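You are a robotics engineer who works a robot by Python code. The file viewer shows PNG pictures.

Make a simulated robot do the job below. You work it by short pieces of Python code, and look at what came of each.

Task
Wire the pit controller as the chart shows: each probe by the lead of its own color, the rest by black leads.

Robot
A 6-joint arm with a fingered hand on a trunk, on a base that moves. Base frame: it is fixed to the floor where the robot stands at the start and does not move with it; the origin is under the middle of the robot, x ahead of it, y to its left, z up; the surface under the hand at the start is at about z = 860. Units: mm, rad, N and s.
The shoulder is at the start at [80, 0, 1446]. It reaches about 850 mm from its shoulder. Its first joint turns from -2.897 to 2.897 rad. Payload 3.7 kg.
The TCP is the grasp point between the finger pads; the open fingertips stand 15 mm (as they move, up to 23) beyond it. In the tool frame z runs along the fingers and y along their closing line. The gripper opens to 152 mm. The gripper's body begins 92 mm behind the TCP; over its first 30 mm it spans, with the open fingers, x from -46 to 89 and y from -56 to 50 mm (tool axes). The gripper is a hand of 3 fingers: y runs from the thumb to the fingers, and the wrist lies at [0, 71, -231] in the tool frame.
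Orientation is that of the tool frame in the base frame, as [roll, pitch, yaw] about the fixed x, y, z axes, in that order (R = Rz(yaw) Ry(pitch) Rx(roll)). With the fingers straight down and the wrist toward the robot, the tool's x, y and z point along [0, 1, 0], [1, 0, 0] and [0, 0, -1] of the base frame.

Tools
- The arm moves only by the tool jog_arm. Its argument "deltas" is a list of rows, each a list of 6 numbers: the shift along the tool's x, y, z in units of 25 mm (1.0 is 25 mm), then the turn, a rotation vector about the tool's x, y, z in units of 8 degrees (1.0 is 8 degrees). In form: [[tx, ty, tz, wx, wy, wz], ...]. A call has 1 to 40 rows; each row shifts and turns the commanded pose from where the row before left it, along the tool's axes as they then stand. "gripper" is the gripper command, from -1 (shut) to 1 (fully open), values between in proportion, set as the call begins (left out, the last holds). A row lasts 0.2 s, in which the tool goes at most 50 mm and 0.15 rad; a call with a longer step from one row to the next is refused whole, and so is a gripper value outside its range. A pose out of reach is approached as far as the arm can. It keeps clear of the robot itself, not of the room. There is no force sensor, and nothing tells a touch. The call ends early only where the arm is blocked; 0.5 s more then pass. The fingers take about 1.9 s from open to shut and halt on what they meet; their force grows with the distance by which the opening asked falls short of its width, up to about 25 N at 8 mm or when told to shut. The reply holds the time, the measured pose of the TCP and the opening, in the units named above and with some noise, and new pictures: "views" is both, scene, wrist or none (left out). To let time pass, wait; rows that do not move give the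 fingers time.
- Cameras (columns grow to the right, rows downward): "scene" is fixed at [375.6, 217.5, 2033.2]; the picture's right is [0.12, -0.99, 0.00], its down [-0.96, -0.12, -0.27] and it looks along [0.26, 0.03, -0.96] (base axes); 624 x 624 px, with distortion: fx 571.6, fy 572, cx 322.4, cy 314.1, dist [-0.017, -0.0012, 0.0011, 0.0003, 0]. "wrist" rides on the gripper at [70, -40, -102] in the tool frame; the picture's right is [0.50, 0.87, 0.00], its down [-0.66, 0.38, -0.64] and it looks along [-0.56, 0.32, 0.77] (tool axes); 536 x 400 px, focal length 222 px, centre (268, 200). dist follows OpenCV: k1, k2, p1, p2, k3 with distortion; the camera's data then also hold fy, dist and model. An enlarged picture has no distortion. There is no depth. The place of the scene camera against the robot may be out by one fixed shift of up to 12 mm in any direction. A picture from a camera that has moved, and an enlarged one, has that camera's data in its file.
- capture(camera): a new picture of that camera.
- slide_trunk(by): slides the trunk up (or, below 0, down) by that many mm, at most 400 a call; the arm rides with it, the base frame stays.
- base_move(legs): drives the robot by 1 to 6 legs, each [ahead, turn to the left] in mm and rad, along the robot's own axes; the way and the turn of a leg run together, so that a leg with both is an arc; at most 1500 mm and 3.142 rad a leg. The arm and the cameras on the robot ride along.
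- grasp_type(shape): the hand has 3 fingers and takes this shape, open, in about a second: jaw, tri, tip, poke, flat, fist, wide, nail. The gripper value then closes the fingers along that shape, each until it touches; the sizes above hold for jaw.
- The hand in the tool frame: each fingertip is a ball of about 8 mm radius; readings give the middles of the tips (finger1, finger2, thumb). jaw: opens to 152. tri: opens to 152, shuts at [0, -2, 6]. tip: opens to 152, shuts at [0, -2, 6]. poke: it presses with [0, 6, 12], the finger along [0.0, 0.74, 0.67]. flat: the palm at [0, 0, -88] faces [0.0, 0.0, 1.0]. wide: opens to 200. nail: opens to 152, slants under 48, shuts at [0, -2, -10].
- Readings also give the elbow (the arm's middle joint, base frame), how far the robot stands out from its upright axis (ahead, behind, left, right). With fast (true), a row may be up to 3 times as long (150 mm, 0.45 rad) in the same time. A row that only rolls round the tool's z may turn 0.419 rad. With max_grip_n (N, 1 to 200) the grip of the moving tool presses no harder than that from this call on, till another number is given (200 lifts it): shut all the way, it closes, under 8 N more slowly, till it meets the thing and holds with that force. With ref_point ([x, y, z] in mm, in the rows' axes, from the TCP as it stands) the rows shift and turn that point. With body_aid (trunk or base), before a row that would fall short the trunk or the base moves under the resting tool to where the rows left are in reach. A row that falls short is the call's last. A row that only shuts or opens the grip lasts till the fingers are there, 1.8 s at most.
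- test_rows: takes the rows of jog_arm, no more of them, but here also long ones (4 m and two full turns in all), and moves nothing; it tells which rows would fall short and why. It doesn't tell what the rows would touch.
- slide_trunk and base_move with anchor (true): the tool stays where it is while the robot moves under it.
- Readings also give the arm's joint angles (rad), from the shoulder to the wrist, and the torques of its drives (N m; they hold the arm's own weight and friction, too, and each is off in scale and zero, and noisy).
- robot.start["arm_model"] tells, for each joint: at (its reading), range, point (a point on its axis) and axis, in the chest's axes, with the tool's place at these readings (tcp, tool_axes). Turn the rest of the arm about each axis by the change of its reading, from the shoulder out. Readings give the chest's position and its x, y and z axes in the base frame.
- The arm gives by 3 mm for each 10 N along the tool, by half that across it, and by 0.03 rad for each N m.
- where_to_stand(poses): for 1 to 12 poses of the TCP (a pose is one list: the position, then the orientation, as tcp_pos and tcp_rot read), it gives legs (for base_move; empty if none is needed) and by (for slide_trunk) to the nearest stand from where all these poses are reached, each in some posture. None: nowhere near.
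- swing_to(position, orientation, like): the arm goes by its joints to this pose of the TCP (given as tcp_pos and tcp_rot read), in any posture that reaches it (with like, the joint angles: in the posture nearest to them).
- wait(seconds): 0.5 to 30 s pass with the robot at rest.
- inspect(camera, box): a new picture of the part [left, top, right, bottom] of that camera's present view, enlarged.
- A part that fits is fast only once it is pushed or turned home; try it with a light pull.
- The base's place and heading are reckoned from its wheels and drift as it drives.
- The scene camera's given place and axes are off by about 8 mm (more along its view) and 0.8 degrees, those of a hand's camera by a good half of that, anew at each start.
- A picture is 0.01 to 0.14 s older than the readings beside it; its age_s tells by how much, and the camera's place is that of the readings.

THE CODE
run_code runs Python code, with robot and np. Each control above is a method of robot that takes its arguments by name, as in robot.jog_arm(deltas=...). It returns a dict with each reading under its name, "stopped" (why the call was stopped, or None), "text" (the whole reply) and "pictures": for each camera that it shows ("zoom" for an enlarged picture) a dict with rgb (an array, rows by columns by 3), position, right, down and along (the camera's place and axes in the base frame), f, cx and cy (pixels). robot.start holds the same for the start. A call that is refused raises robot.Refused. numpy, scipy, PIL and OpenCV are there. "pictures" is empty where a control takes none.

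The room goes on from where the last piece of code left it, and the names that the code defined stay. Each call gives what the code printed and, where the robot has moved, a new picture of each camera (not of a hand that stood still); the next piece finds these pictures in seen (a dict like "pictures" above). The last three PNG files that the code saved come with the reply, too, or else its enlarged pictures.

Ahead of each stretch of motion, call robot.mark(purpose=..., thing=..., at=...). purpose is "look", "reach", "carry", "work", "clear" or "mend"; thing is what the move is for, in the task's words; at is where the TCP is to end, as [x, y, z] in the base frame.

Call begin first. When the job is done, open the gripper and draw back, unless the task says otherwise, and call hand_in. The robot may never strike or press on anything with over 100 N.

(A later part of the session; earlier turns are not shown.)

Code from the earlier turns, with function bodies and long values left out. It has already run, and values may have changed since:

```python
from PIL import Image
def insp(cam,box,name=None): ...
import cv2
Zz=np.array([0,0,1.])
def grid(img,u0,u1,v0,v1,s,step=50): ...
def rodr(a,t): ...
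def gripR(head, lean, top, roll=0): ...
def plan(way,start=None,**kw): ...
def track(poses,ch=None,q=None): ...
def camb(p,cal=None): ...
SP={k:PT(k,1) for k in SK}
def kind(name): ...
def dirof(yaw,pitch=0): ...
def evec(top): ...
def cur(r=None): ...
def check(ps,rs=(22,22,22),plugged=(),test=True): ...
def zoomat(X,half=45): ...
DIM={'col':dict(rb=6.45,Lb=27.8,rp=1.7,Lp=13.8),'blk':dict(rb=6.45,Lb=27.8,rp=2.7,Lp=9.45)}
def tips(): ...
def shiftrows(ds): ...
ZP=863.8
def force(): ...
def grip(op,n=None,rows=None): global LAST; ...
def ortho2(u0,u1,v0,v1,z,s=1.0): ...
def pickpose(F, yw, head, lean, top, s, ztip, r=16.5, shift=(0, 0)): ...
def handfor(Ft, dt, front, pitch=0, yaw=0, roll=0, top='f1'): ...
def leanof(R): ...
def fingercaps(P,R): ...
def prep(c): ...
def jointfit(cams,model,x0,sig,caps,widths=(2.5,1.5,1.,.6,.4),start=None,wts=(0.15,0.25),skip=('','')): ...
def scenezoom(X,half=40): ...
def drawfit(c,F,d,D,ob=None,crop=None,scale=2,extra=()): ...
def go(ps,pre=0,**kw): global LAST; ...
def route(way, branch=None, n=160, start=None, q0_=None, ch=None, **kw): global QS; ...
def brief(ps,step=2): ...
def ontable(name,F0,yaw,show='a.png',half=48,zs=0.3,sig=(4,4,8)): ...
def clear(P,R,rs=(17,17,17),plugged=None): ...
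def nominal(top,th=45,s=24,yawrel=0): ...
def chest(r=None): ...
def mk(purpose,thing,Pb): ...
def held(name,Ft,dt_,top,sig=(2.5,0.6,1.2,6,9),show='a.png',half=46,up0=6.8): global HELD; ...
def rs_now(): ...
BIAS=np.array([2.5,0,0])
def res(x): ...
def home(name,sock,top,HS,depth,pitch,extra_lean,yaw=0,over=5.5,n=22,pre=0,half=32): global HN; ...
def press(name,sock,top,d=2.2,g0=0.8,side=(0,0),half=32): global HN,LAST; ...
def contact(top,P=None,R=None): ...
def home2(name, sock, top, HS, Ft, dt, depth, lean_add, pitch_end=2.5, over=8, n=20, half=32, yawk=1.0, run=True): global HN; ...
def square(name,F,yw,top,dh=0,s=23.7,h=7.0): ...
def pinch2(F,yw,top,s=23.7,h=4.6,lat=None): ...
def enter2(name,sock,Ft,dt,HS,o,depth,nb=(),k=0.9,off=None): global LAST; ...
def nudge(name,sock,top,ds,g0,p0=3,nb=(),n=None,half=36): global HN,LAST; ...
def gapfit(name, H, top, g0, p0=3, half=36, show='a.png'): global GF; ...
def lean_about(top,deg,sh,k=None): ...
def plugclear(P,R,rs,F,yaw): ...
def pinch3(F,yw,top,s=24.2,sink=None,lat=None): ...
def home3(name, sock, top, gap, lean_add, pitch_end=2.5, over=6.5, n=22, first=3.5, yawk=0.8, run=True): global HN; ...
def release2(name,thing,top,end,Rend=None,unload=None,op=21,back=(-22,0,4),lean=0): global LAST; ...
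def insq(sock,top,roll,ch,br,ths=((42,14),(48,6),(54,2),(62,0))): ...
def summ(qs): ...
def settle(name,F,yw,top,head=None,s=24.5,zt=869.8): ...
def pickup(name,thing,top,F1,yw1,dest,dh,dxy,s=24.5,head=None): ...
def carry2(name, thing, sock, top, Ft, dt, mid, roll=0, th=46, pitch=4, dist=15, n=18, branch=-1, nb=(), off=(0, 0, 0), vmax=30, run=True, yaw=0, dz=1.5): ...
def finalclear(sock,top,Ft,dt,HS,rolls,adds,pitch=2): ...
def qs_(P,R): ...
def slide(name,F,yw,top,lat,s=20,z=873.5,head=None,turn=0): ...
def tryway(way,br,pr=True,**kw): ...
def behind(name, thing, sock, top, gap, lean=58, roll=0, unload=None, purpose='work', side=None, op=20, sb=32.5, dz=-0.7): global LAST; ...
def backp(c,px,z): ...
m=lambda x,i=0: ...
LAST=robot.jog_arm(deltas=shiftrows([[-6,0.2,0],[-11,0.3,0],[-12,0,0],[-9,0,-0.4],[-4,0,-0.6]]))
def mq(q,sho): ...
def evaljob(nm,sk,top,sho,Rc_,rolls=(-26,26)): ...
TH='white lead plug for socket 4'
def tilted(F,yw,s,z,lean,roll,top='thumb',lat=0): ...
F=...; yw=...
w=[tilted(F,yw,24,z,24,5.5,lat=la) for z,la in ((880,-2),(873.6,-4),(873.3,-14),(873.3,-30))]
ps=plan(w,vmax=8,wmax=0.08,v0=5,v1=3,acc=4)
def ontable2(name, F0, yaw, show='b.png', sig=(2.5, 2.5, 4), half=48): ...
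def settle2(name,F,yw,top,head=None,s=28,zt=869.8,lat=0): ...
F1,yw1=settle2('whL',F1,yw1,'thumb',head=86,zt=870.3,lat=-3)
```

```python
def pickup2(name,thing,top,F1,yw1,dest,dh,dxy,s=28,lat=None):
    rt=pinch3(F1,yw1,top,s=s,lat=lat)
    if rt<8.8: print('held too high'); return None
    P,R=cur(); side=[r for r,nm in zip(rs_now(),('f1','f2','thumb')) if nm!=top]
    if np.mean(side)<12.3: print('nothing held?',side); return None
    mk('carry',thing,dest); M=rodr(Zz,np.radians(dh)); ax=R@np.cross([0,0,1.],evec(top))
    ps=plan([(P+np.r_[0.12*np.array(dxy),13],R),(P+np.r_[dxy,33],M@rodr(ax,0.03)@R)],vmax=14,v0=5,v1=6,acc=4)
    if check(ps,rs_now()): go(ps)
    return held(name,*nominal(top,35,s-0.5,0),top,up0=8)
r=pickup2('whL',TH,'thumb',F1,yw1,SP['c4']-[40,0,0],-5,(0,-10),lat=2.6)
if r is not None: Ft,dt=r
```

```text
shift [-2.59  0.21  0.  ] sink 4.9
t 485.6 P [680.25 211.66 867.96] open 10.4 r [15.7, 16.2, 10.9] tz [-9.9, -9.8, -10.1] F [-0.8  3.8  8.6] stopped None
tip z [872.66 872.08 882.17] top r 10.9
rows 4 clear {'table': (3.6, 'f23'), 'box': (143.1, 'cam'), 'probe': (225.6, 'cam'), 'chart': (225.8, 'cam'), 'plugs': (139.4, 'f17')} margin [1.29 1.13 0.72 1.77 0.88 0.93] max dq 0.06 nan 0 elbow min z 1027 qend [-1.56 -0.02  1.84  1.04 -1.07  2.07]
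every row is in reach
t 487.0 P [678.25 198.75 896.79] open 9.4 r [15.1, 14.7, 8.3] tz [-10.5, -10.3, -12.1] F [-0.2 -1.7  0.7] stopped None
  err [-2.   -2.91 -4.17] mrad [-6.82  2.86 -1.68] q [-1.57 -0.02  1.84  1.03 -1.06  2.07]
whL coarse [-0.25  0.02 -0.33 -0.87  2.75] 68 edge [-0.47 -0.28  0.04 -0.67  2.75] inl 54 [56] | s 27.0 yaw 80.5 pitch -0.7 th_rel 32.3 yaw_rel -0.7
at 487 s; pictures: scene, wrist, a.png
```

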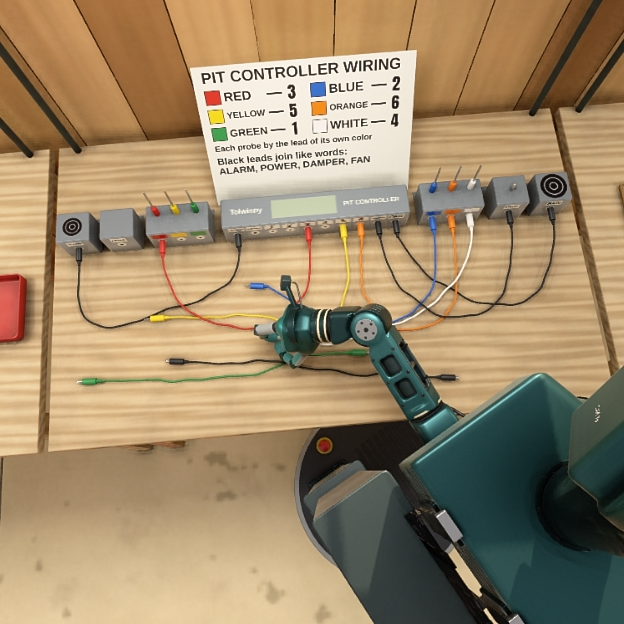

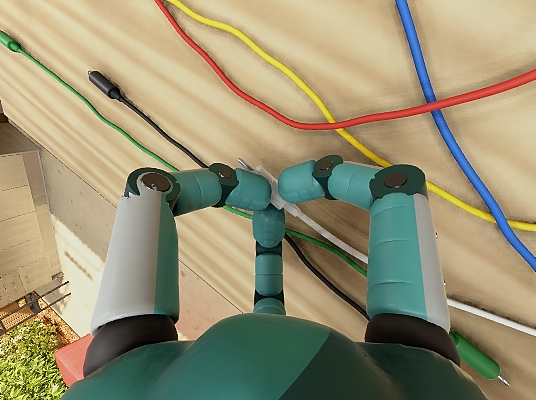

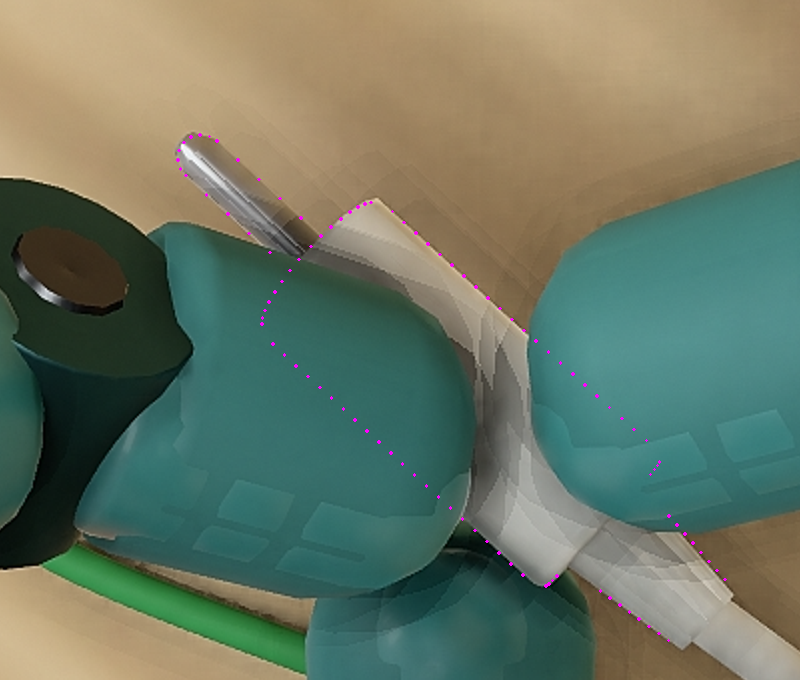

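```python
cw=camb(robot.capture(camera='wrist')['pictures']['wrist'])
def wortho(u0,u1,v0,v1,z,s=4):
    c=camb(insp('wrist',[0,0,536,400])); H=int((u1-u0)*s);W=int((v1-v0)*s)
    Ug,Vg=np.meshgrid(u1-(np.arange(H)+.5)/s,v1-(np.arange(W)+.5)/s,indexing='ij'); X=np.stack([Ug,Vg,np.full_like(Ug,z)],-1)-c['position']
    zz=X@c['along']; mx=(c['cx']+c['f']*(X@c['right'])/zz).astype(np.float32); my=(c['cy']+c['f']*(X@c['down'])/zz).astype(np.float32)
    return grid(cv2.remap(c['rgb'],mx-.5,my-.5,cv2.INTER_LINEAR),u0,u1,v0,v1,s)
wortho(600,780,100,300,859.4,5).save('a.png'); ortho2(600,780,100,300,859.4,5).save('b.png')
```

```text
at 487 s; pictures: a.png, b.png
```

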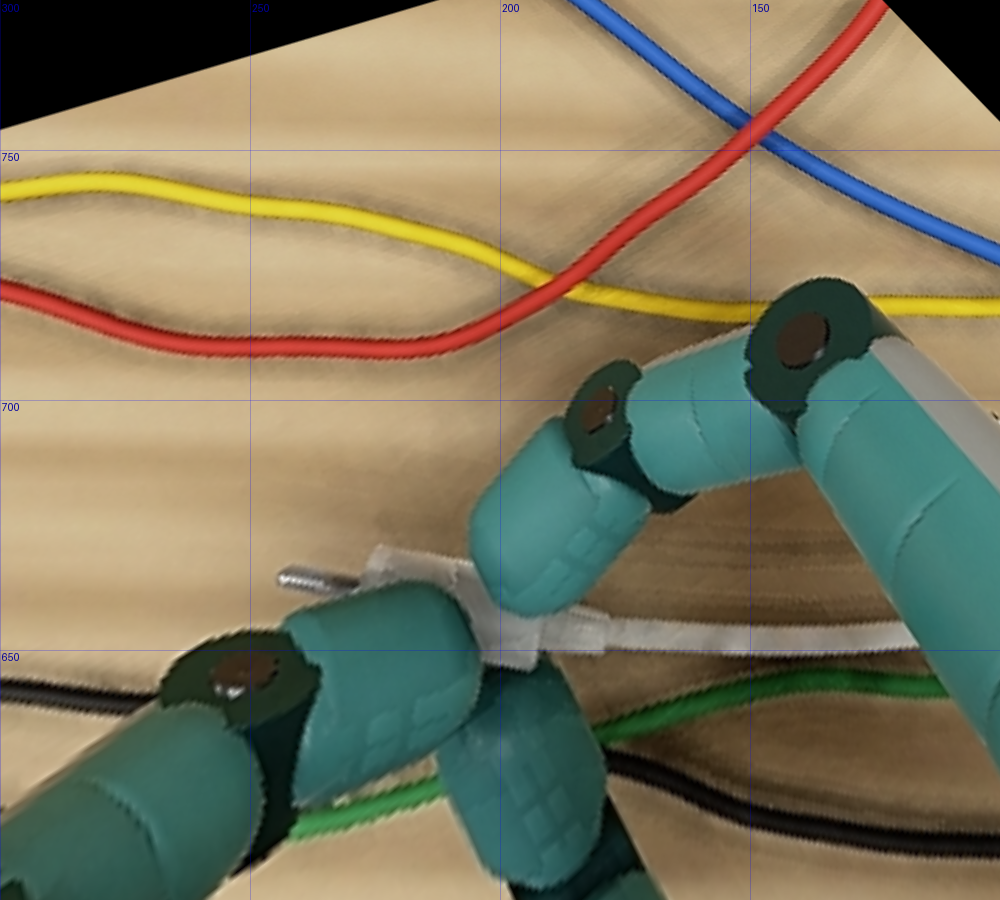

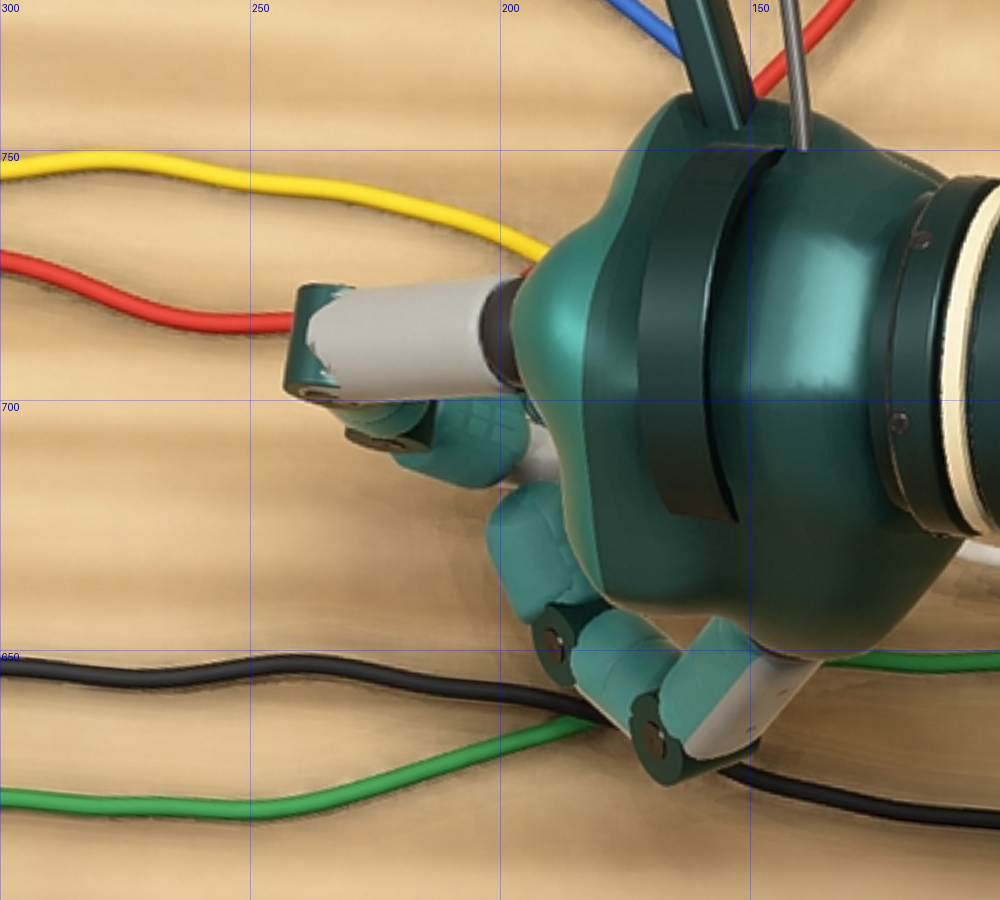

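```python
P,R=cur(); Rn=gripR(88,30,'thumb'); Fg=np.array([680,227,863.8]); pc=np.mean([np.array(t) for t in LAST['fingertips'][:2]],0)
Pn=Fg-Rn@Ft; Pn[2]=871.3-(Rn@pc)[2]; print(Pn,Pn+Rn@Ft)
ps=plan([(Pn+[0,-1,11],Rn),(Pn,Rn)],vmax=12,v0=5,v1=3,acc=4)
if check(ps,rs_now()):
    mk('mend',TH,Pn); go(ps); print(tips()[:,2])
    grip(18,200,shiftrows([[0,0,0],[0,0,0],[0,-3,0]])); F1,yw1=ontable2('whL',Fg,88); print(force())
```

```text
[679.39 212.21 866.12] [680.   227.   862.29]
rows 5 clear {'table': (2.1, 'f13'), 'box': (142.6, 'cam'), 'probe': (223.7, 'cam'), 'chart': (225.8, 'cam'), 'plugs': (139.6, 'f17')} margin [1.29 1.13 0.73 1.76 0.87 0.93] max dq 0.06 nan 0 elbow min z 1027 qend [-1.57  0.05  1.65  1.11 -1.12  1.91]
every row is in reach
t 488.2 P [682.05 212.74 867.37] open 9.4 r [15.1, 14.7, 8.3] tz [-10.5, -10.3, -12.1] F [-0.9 -2.   5.4] stopped None
  err [2.66 0.53 1.25] mrad [ 6.96 -0.92  4.53] q [-1.57  0.06  1.65  1.11 -1.12  1.9 ]
[872.44 872.5  882.01]
t 489.6 P [681.64 211.05 866.08] open 18.5 r [17.8, 17.0, 16.3] tz [-10.3, -10.3, -10.2] F [-1.5  0.6  3.7] stopped None
whL edge [681.81 228.53  86.88 863.86] [59, 0] [62]
tips [[-30.5, -16.2, 870.2], [-30.2, 13.7, 870.8], [-8.5, -1.1, 883.1]]
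[-1.53  0.65  3.68]
at 490 s; pictures: scene, wrist, b.png
```

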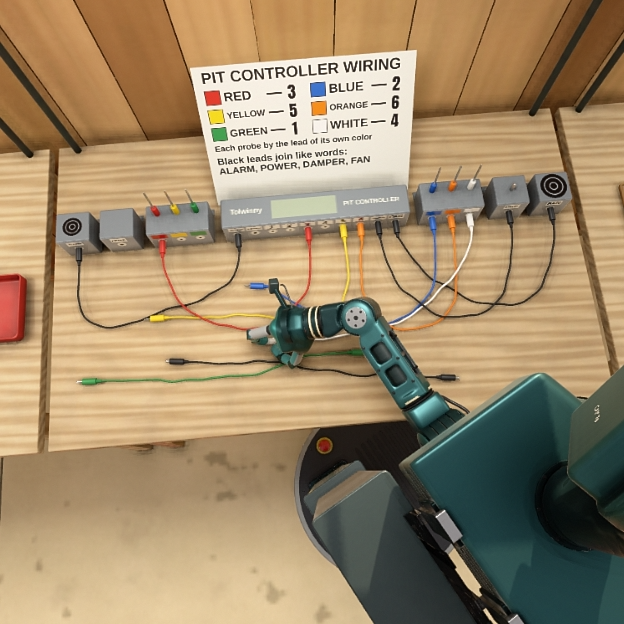

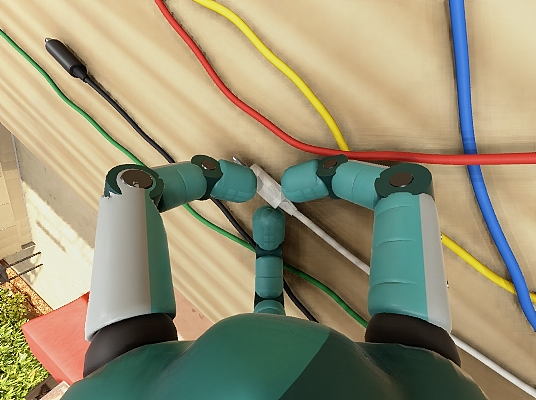

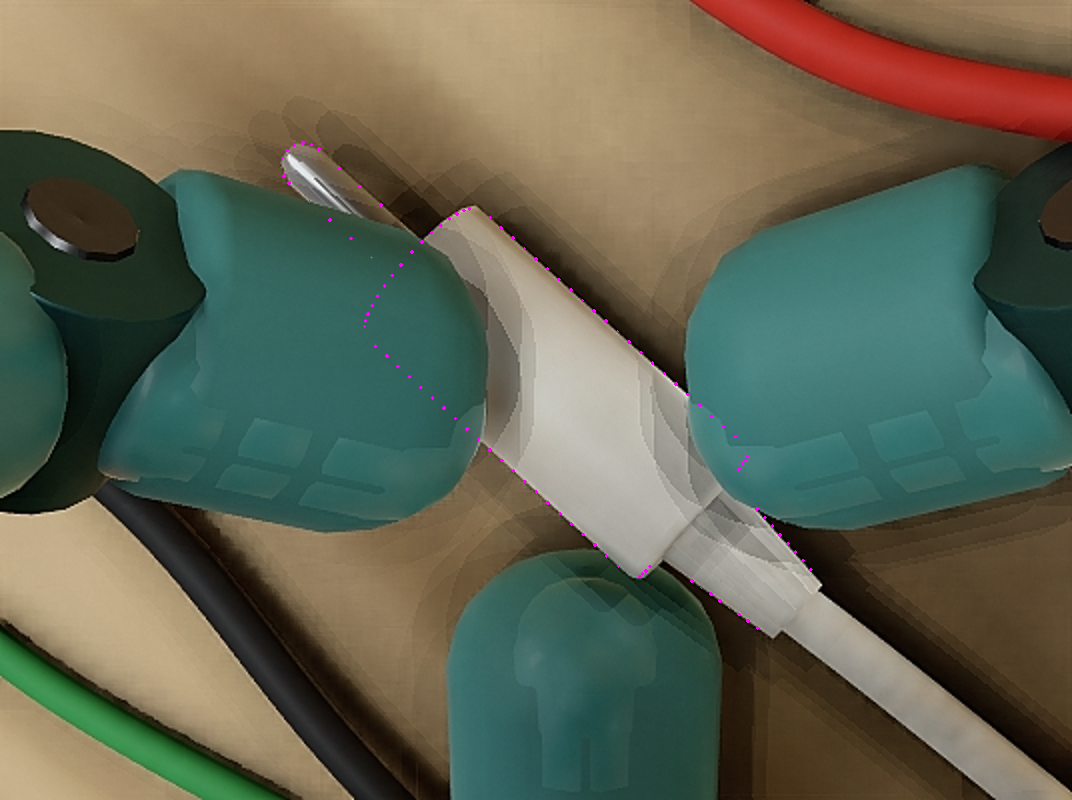

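```python
grip(0,5,shiftrows([[-0.8,0.3,-0.8],[0,0,-0.3],[0,0,0],[0,0,0]])); print(tips()[:,2],rs_now())
```

```text
t 490.8 P [679.95 210.92 866.25] open 12.2 r [14.7, 14.8, 11.6] tz [-9.7, -10.2, -12.4] F [ 0.8 -0.   2.5] stopped None
[871.1  871.78 882.81] (14.67172770881926, 14.768137870333035, 11.6)
at 491 s; pictures: scene, wrist
```

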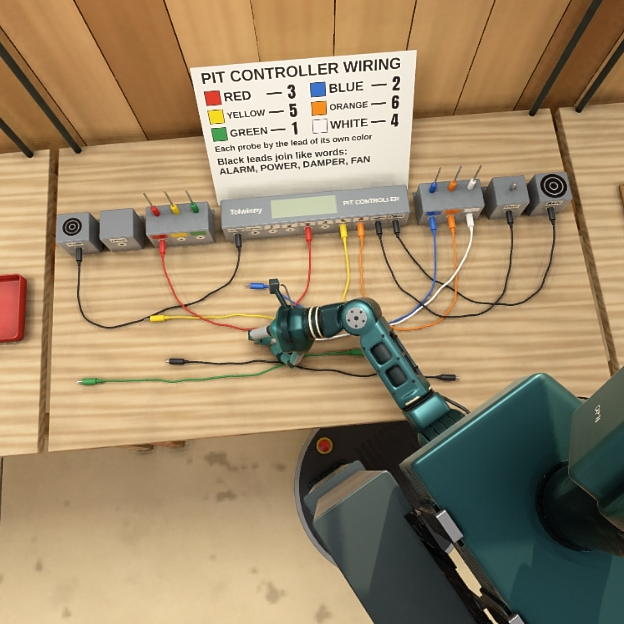

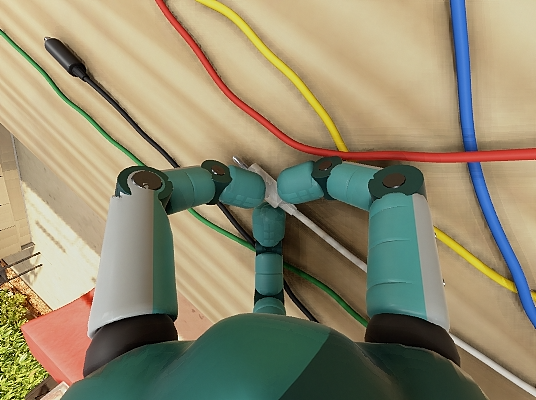

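```python
P,R=cur(); mk('carry',TH,SP['c4']-[40,0,0]); ax=R@np.cross([0,0,1.],evec('thumb'))
ps=plan([(P+[0,0,10],R)],vmax=6,v0=5,v1=3,acc=4); go(ps)
P,R=cur(); ps=plan([(P+[1,-5,6],rodr(Zz,-0.04)@rodr(ax,0.08)@R)],vmax=1.6,wmax=0.03,v0=1.6,v1=1.6,acc=1); print(len(ps)); go(ps,max_grip_n=18)
Ft,dt=held('whL',*nominal('thumb',38,29,0),'thumb',up0=6,sig=(2.5,0.6,1.3,6,10))
```

```text
t 491.7 P [680.   209.35 875.09] open 11.6 r [14.7, 14.8, 12.6] tz [-9.7, -10.2, -10.6] F [-0.6 -2.1  0.9] stopped None
  err [ 0.05 -1.56 -1.16] mrad [-1.12  0.82  2.2 ] q [-1.56  0.05  1.69  1.1  -1.15  1.94]
6
t 493.2 P [681.19 205.08 879.63] open 9.7 r [14.4, 13.9, 6.6] tz [-10.4, -9.8, -15.7] F [ 0.7 -0.4 -1. ] stopped None
  err [ 0.19  0.73 -1.46] mrad [-3.21 -3.34 -0.69] q [-1.53  0.01  1.7   1.19 -1.1   1.87]
whL coarse [1.34 0.26 0.71 0.07 0.74] 63 edge [ 1.49  0.31  0.79  0.27 -0.23] inl 50 [51] | s 30.3 yaw 86.3 pitch -3.6 th_rel 38.2 yaw_rel 0.3
at 493 s; pictures: scene, wrist, a.png
```

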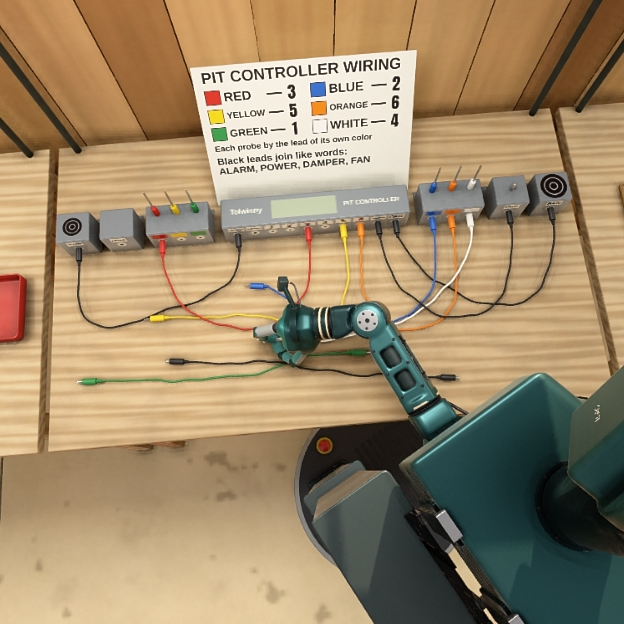

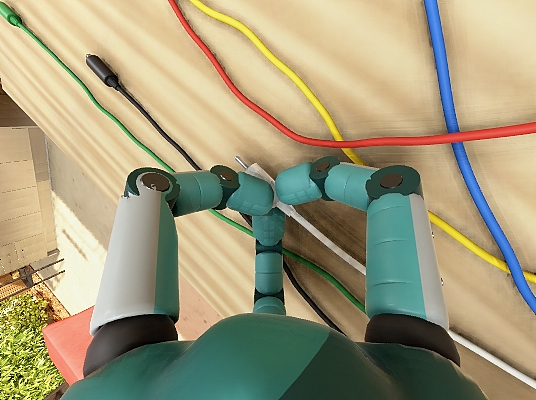

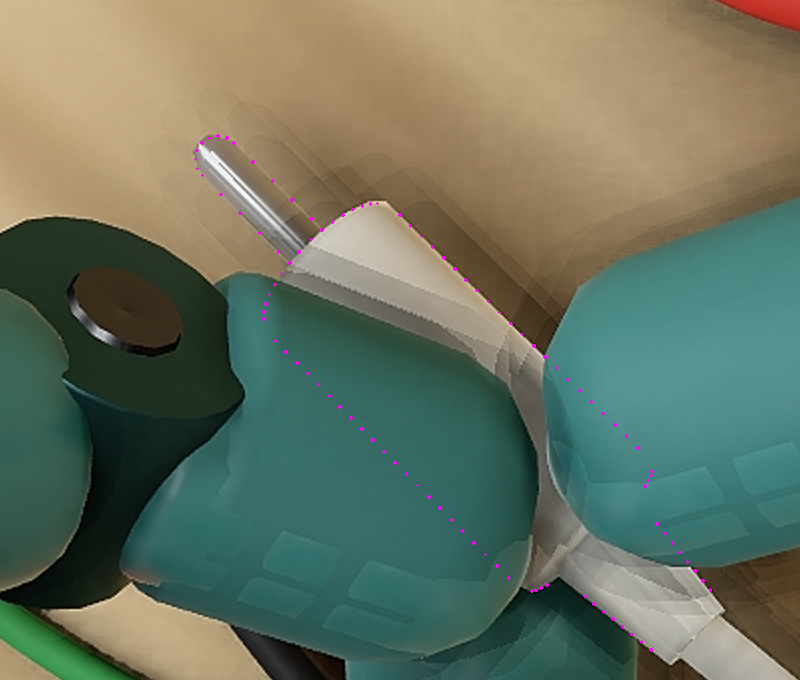

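```python
r=carry2('whL',TH,'c4','thumb',Ft,dt,[((705,180,922),None),((790,105,932),None)],roll=26,th=40,pitch=2,dist=17,branch=1,nb=(),off=(0,0,0.3),dz=0.5,run=False)
ps=route([((705,180,922),None),((790,105,932),None)]+[(lambda a:(a[0]+[-20,3,4],a[1]))(handfor(*nominal('thumb',40,27,0),SP['c4']-BIAS+[0,0,.5]-30.8*dirof(0,2),2,0,roll=26,top='thumb'))],branch={2:1},vmax=30,wmax=0.12,v0=6,v1=4,acc=6)
for p,q in zip(ps[::2],track(ps)[::2]): print(np.round(p[0]),leanof(p[1]),np.round(q,2))
```

```text
pre [864.82  73.99 897.87] 48.3
[(681, 205, 880, 35), (685, 201, 891, 40), (696, 189, 914, 49), (718, 167, 925, 54), (755, 132, 931, 54), (813, 90, 921, 51), (858, 75, 899, 48)]
rows 19 clear {'table': (14.0, 'f23'), 'box': (22.1, 'thumb5'), 'probe': (144.8, 'cam'), 'chart': (109.6, 'thumb7'), 'plugs': (18.7, 'f11')} margin [1.16 0.88 0.66 0.85 0.47 1.13] max dq 0.14 nan 0 elbow min z 1025 qend [-1.54 -0.01  1.65  2.01  0.44  1.6 ]
every row is in reach
[681. 205. 880.] 34.6 [-1.52  0.01  1.7   1.19 -1.11  1.87]
[685. 201. 890.] 37.7 [-1.51 -0.04  1.75  1.23 -1.04  1.86]
[694. 191. 910.] 43.6 [-1.49 -0.12  1.83  1.3  -0.89  1.83]
[710. 175. 923.] 49.2 [-1.48 -0.19  1.87  1.41 -0.68  1.8 ]
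[732. 153. 928.] 52.7 [-1.49 -0.23  1.87  1.52 -0.46  1.76]
[758. 129. 931.] 54.8 [-1.5  -0.24  1.87  1.64 -0.24  1.72]
[787. 107. 932.] 55.4 [-1.53 -0.22  1.85  1.76  0.    1.68]
[816.  90. 923.] 53.5 [-1.56 -0.16  1.81  1.88  0.25  1.64]
[836.  81. 909.] 50.1 [-1.58 -0.1   1.75  1.97  0.41  1.61]
[845.  77. 902.] 48.3 [-1.58 -0.06  1.72  2.01  0.49  1.6 ]
at 493 s; pictures: scene, wrist
```

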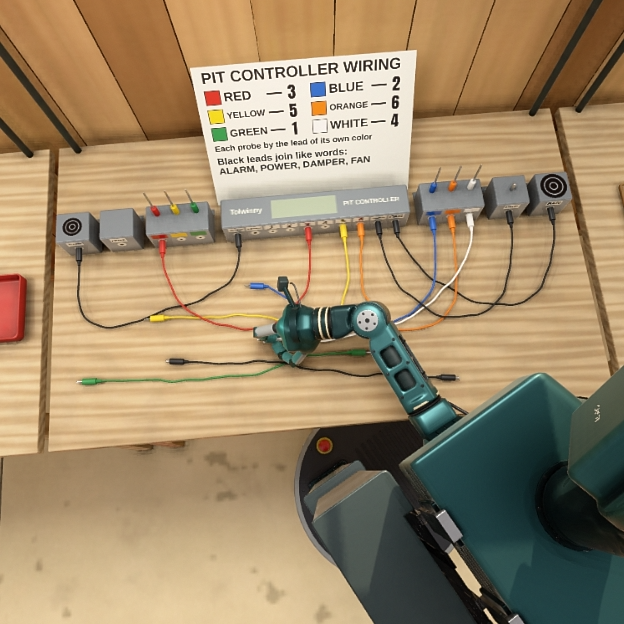

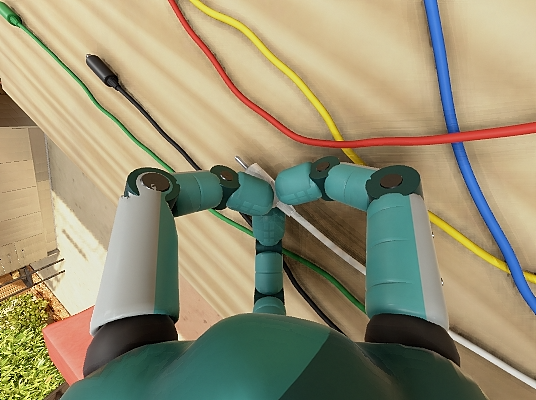

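```python
r=carry2('whL',TH,'c4','thumb',Ft,dt,[((705,180,922),None),((790,105,932),None)],roll=26,th=40,pitch=2,dist=17,branch=1,nb=(),off=(0,0,0.3),dz=0.5)
if r is not None:
    Ft,dt,HS=r; C0,Rc=chest(); finalclear('c4','thumb',Ft,dt,HS,(23,27),(0,4,7),pitch=1.5)
```

```text
pre [864.82  73.99 897.87] 48.3
[(681, 205, 880, 35), (685, 201, 891, 40), (696, 189, 914, 49), (718, 167, 925, 54), (755, 132, 931, 54), (813, 90, 921, 51), (858, 75, 899, 48)]
rows 19 clear {'table': (14.0, 'f23'), 'box': (22.1, 'thumb5'), 'probe': (144.8, 'cam'), 'chart': (109.6, 'thumb7'), 'plugs': (18.7, 'f11')} margin [1.16 0.88 0.66 0.85 0.47 1.13] max dq 0.14 nan 0 elbow min z 1025 qend [-1.54 -0.01  1.65  2.01  0.44  1.6 ]
every row is in reach
t 497.5 P [865.41  73.93 898.25] open 4.0 r [7.2, 7.6, 11.1] tz [-12.9, -14.0, -8.5] F [-1.2 -0.   0.3] stopped None
  err [ 0.59 -0.06  0.39] mrad [ 0.58 -0.75 -5.38] q [-1.54 -0.01  1.65  1.99  0.45  1.62]
whL coarse [ 1.69 -1.22 -1.56 12.07 -6.79] 23 edge [ 0.35 -0.5  -1.12  9.41 -7.07] inl 11 [21] | s 31.3 yaw 10.7 pitch 1.4 th_rel 45.4 yaw_rel 9.6
r [ 7.2  7.5 11.1]
rings [('c4', 120)] off [-1.49  3.34  1.25  0.  ] sd [0.41 0.53 0.34 8.  ] radii [9.12]
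tip-hole [-14.32   3.73   1.37]
top gap at flush by pitch [(0, 46.9, -6.6), (6, 52.7, -3.7), (12, 58.5, -0.8), (18, 64.4, 1.9)]
23 0 lean 47.6 top -5.8 table (18.0, 'f17') plugs (2.6, 'f23') q [1.79 0.72 1.78]
23 4 lean 51.0 top -3.5 table (15.1, 'f17') plugs (1.5, 'f24') q [1.63 0.76 1.94]
23 7 lean 53.7 top -1.8 table (12.9, 'f17') plugs (0.3, 'f24') q [1.52 0.8  2.04]
27 0 lean 48.6 top -5.9 table (15.2, 'f17') plugs (3.9, 'f23') q [1.81 0.69 1.83]
27 4 lean 51.9 top -3.6 table (12.4, 'f17') plugs (2.9, 'f23') q [1.65 0.73 1.99]
27 7 lean 54.3 top -1.8 table (10.2, 'f17') plugs (2.1, 'f23') q [1.54 0.78 2.1 ]
at 498 s; pictures: scene, wrist, a.png
```

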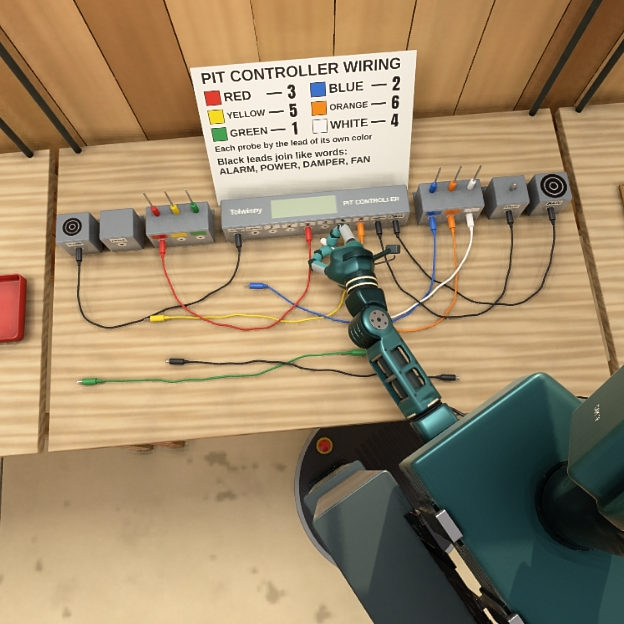

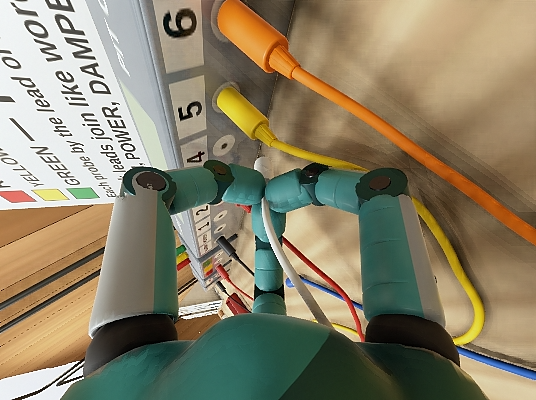

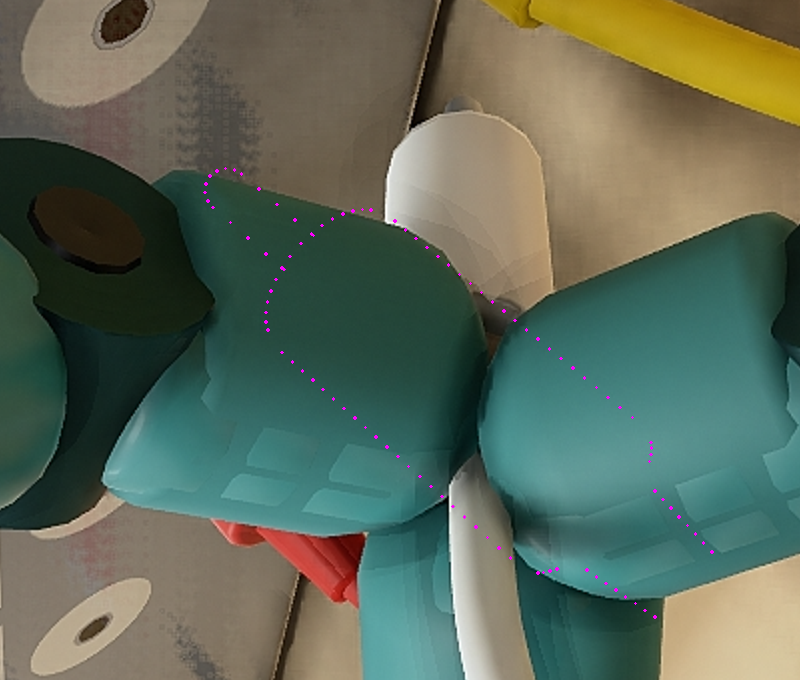

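```python
P,R=cur()
cz=camb(zoomat(P+R@[0,0,8],50)); Image.fromarray(cz['rgb']).resize((1072,800),Image.BICUBIC).save('a.png')
cs=scenezoom(P+R@[0,0,8],30); Image.fromarray(cs['rgb']).resize((900,900),Image.BICUBIC).save('b.png')
print(LAST['fingertips'])
```

```text
[[5.9, 4.1, -12.9], [-6.0, 4.6, -14.0], [-0.2, -11.1, -8.5]]
at 498 s; pictures: a.png, b.png
```

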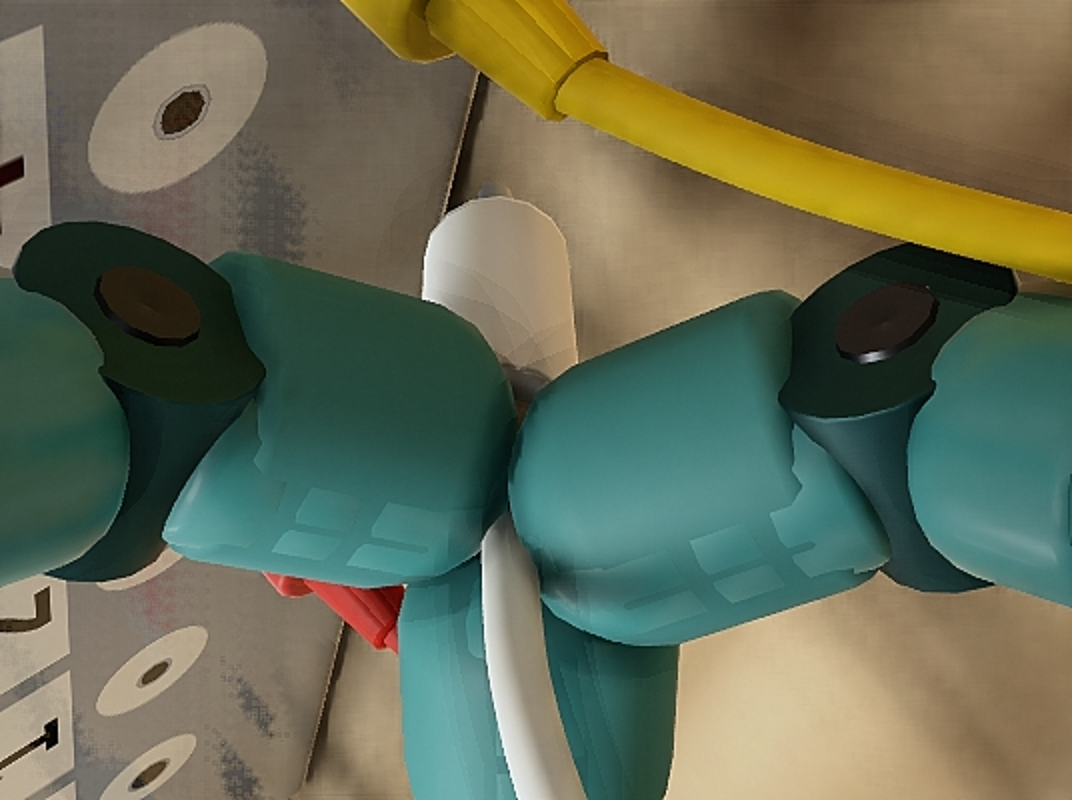

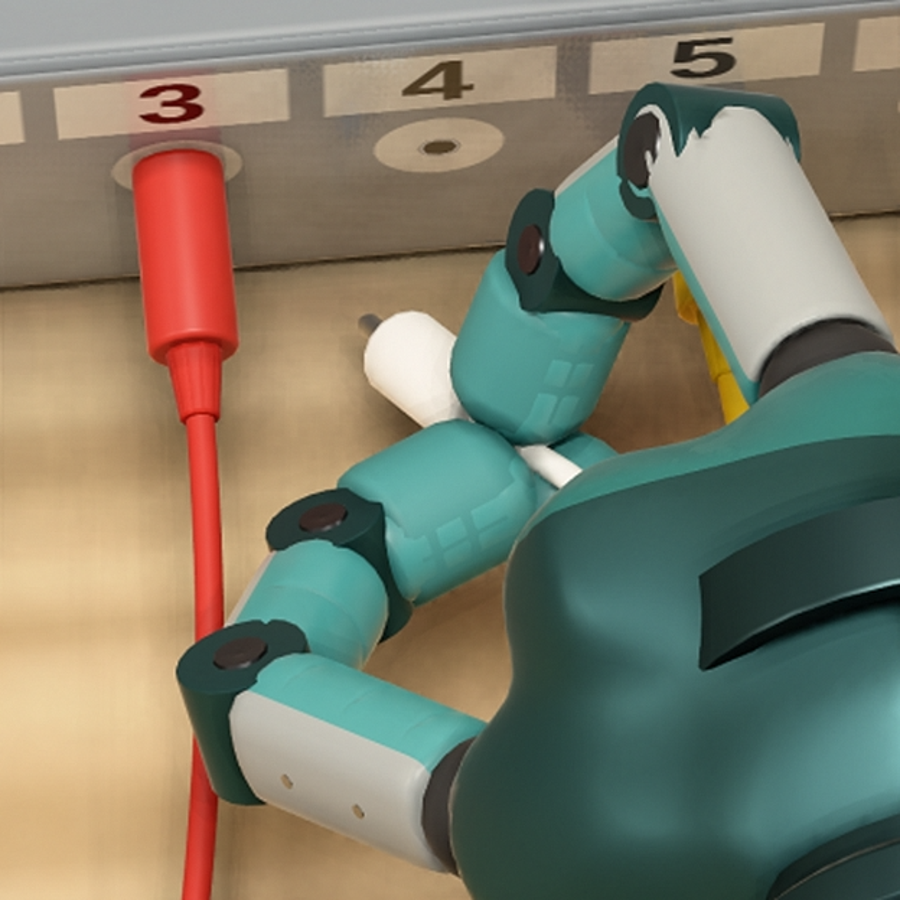

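```python
P,R=cur(); caps=fingercaps(P,R); c=prep(camb(zoomat(P+R@[0,0,20],40)))
def m(x,i=0):
    d=np.array([np.sin(x[3]),np.sin(x[4]),1.]); d/=np.linalg.norm(d); return P+R@(np.array([x[0],x[1],0])+x[2]*d),R@d,DIM['col']
x0=np.array([0,0,32,0,0.]); sg=np.array([1,1,4,.1,.1]); rng=np.random.default_rng(0); best=None
for k in range(40):
    x,i2=jointfit([c],m,x0,sg,[caps[0],caps[2]],widths=(1.5,1.,.6,.4),start=x0+(k>0)*rng.normal(size=5)*sg*.8)
    if best is None or i2['score']>best[1]['score']: best=(x,i2)
x,i2=best; Fh,dh,_=m(x); print(x,i2['inl'],i2['n'],'front',Fh,'dir',dh,'tip',Fh+13.8*dh); drawfit(c,*m(x)).save('a.png')
Ft,dt=R.T@(Fh-P),R.T@dh
ortho2(700,920,0,200,859.4,4.5).save('b.png')
C0,Rc=chest()
for head in (0,8,16,24):
    Pp,Rp=pickpose(np.array([834,90,ZP]),head,head,30,'thumb',26.5,869.5); print(head,qs_(Pp,Rp),clear(Pp,Rp,(17,)*3))
```

```text
[-0.43 -2.79 32.59 -0.07  0.01] [47, 0] [51] front [888.98  86.56 879.4 ] dir [ 0.66  0.4  -0.64] tip [898.09  92.08 870.62]
0 [array([-1.77,  0.07,  1.64, -0.95, -0.84, -2.11]), array([-1.77,  0.07,  1.64,  2.19,  0.84,  1.03])] {'table': (2.1, 'f13'), 'box': (48.5, 'thumb7'), 'probe': (201.1, 'cam'), 'chart': (138.6, 'thumb7'), 'plugs': (23.3, 'thumb4')}
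8 [array([-1.7 ,  0.02,  1.69, -0.77, -0.69, -2.32]), array([-1.7 ,  0.02,  1.69,  2.37,  0.69,  0.82])] {'table': (2.1, 'f13'), 'box': (48.6, 'thumb7'), 'probe': (190.9, 'cam'), 'chart': (138.8, 'thumb7'), 'plugs': (22.4, 'thumb4')}
16 [array([-1.61, -0.01,  1.73, -0.49, -0.57, -2.62]), array([-1.61, -0.01,  1.73,  2.65,  0.57,  0.52])] {'table': (2.1, 'f13'), 'box': (49.1, 'thumb7'), 'probe': (181.9, 'cam'), 'chart': (139.3, 'thumb7'), 'plugs': (21.8, 'thumb4')}
24 [] {'table': (2.1, 'f13'), 'box': (49.9, 'thumb7'), 'probe': (174.3, 'cam'), 'chart': (140.0, 'thumb7'), 'plugs': (21.6, 'thumb4')}
at 498 s; pictures: a.png, b.png
```

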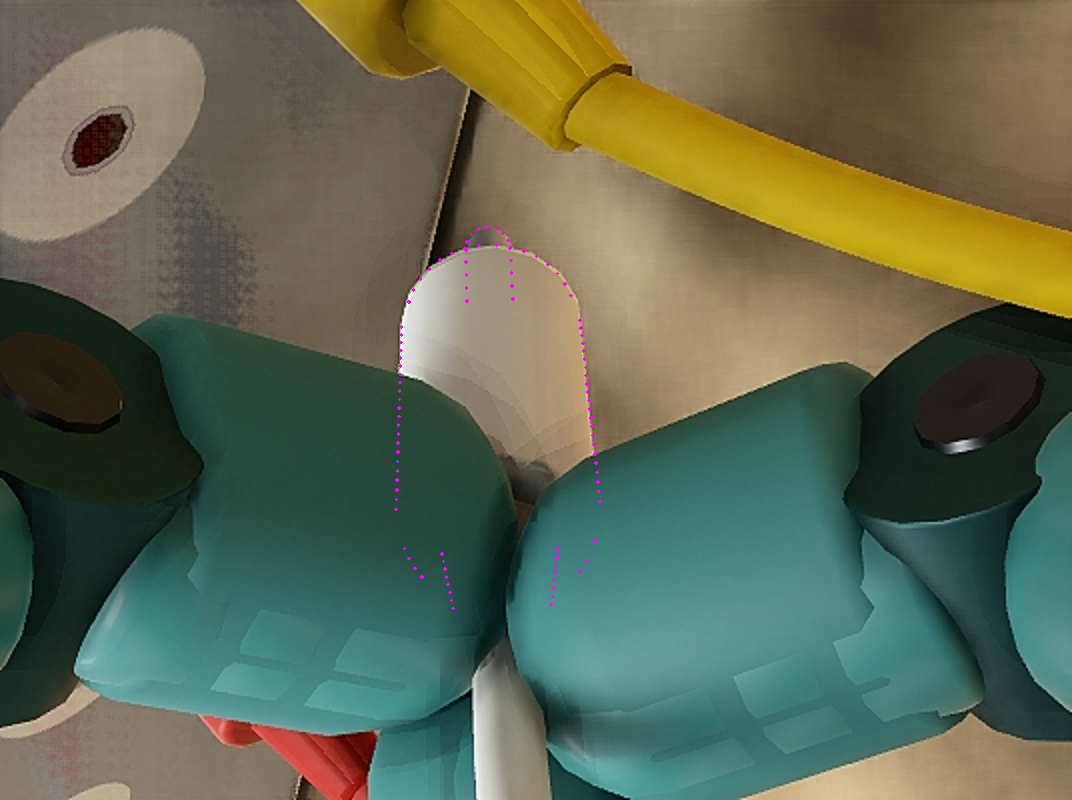

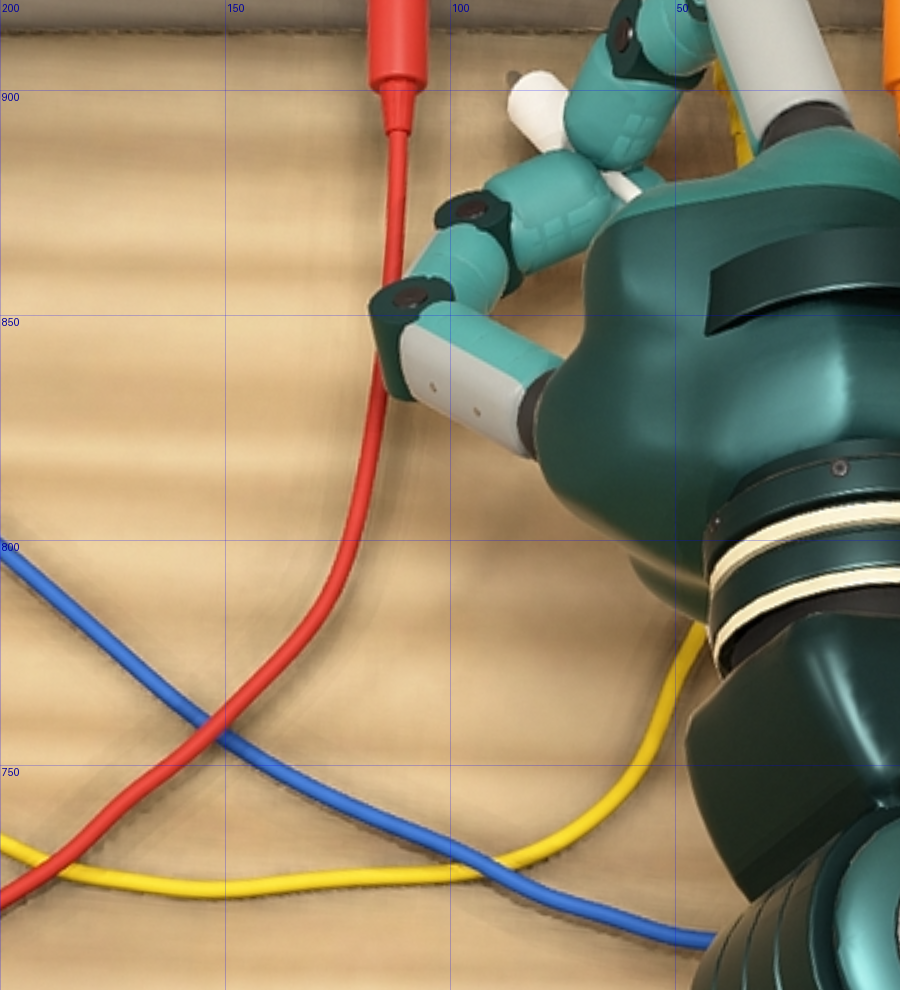

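```python
way=[(np.array([835,82,902.]),None),(np.array([800,94,892.]),gripR(4,46,'thumb')),(np.array([791,95,875.]),gripR(5,38,'thumb'))]
ps=route(way,branch={1:1,2:1},vmax=14,wmax=0.1,v0=5,v1=3,acc=4)
for p in ps: print(np.round(p[0]),leanof(p[1]),np.round(p[0]+p[1]@(Ft+13.8*dt)))
if check(ps,rs_now()):
    mk('mend',TH,way[-1][0]); go(ps,max_grip_n=7)
    P,R=cur(); cz=camb(zoomat(P+[18,2,-8],55)); Image.fromarray(cz['rgb']).resize((1072,800),Image.BICUBIC).save('a.png')
```

```text
[865.  74. 898.] 48.3 [898.  92. 871.]
[861.  75. 899.] 47.9 [894.  92. 871.]
[854.  77. 901.] 47.4 [888.  92. 872.]
[844.  79. 902.] 47.0 [878.  92. 873.]
[832.  83. 902.] 46.8 [866.  93. 873.]
[820.  87. 900.] 46.7 [855.  96. 870.]
[808.  91. 896.] 46.4 [843.  99. 866.]
[798.  94. 890.] 45.8 [833. 100. 860.]
[793.  95. 882.] 42.4 [825. 100. 849.]
[791.  95. 877.] 39.5 [822. 101. 843.]
[791.  95. 875.] 38.0 [821. 101. 840.]
rows 10 clear {'table': (10.1, 'f23'), 'box': (20.0, 'thumb4'), 'probe': (145.0, 'cam'), 'chart': (108.5, 'thumb7'), 'plugs': (18.5, 'f12')} margin [0.99 1.08 0.85 0.86 0.21 1.39] max dq 0.11 nan 0 elbow min z 1025 qend [-1.85 -0.06  1.72  1.98  0.75  1.21]
every row is in reach
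t 500.1 P [790.36  97.02 876.49] open 3.2 r [9.5, 7.4, 11.8] tz [-10.0, -12.7, -9.7] F [-0.6  0.4  1.7] stopped None
  err [-0.64  2.02  1.49] mrad [ 2.74 -3.1   4.  ] q [-1.85 -0.06  1.72  1.98  0.75  1.21]
at 500 s; pictures: scene, wrist, a.png
```

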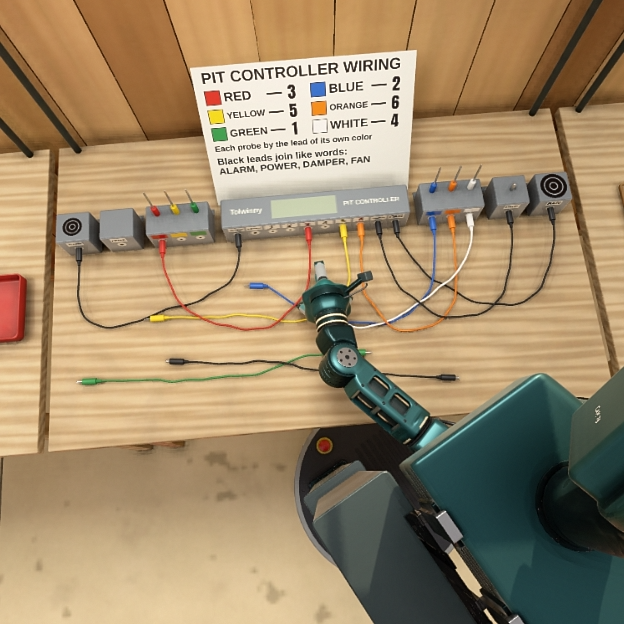

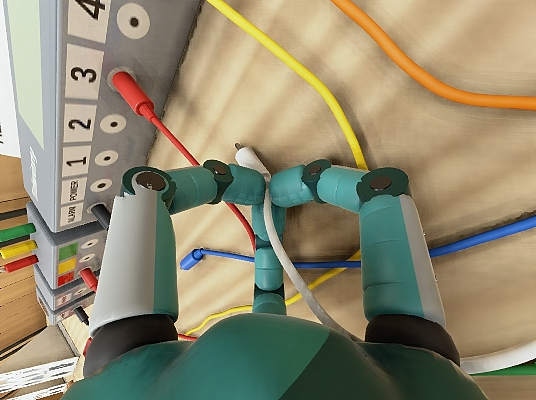

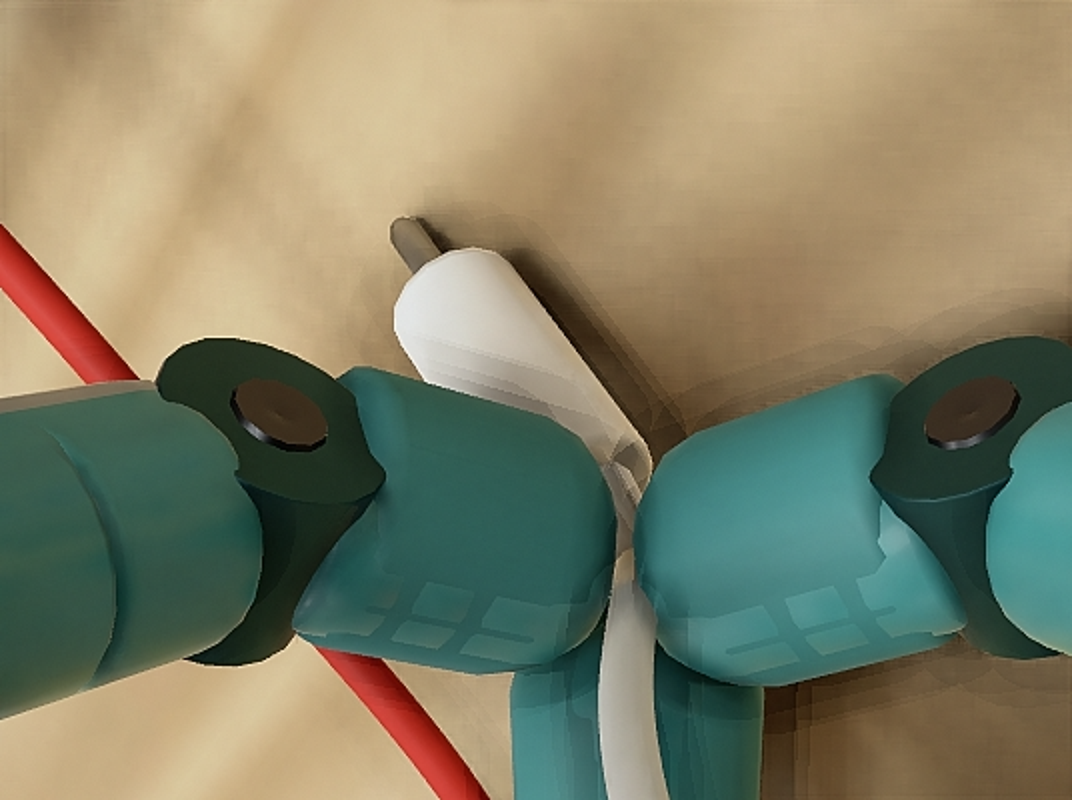

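```python
P,R=cur(); ps=plan([(P+[-1,-0.5,-5],gripR(6,33,'thumb'))],vmax=4,wmax=0.06,v0=3,v1=2,acc=3); go(ps)
grip(21,200,shiftrows([[0,0,0],[0,0,0],[3,0,1.5],[4,0.5,1.5]]))
P,R=cur(); cz=camb(zoomat(P+[12,2,-8],60)); Image.fromarray(cz['rgb']).resize((1072,800),Image.BICUBIC).save('a.png')
F1,yw1=ontable2('whL',np.array([822,102,ZP]),9,sig=(4,4,8))
```

```text
t 501.0 P [789.76  95.27 870.29] open 3.4 r [10.9, 6.9, 10.3] tz [-7.8, -11.3, -11.1] F [ 1.9 -0.3 -0.2] stopped None
  err [ 0.41 -1.25 -1.2 ] mrad [ 1.3   0.12 -0.01] q [-1.81 -0.04  1.75  2.17  0.77  1.03]
t 503.0 P [796.17  95.91 872.19] open 21.1 r [20.1, 18.2, 18.7] tz [-9.1, -9.8, -9.1] F [ 0.6 -0.2 -1. ] stopped None
whL edge [820.09 104.3    9.34 863.7 ] [41, 0] [60]
tips [[-39.2, -21.1, 874.5], [-36.6, 12.3, 875.7], [-14.2, -5.3, 890.0]]
at 503 s; pictures: scene, wrist, a.png, b.png
```

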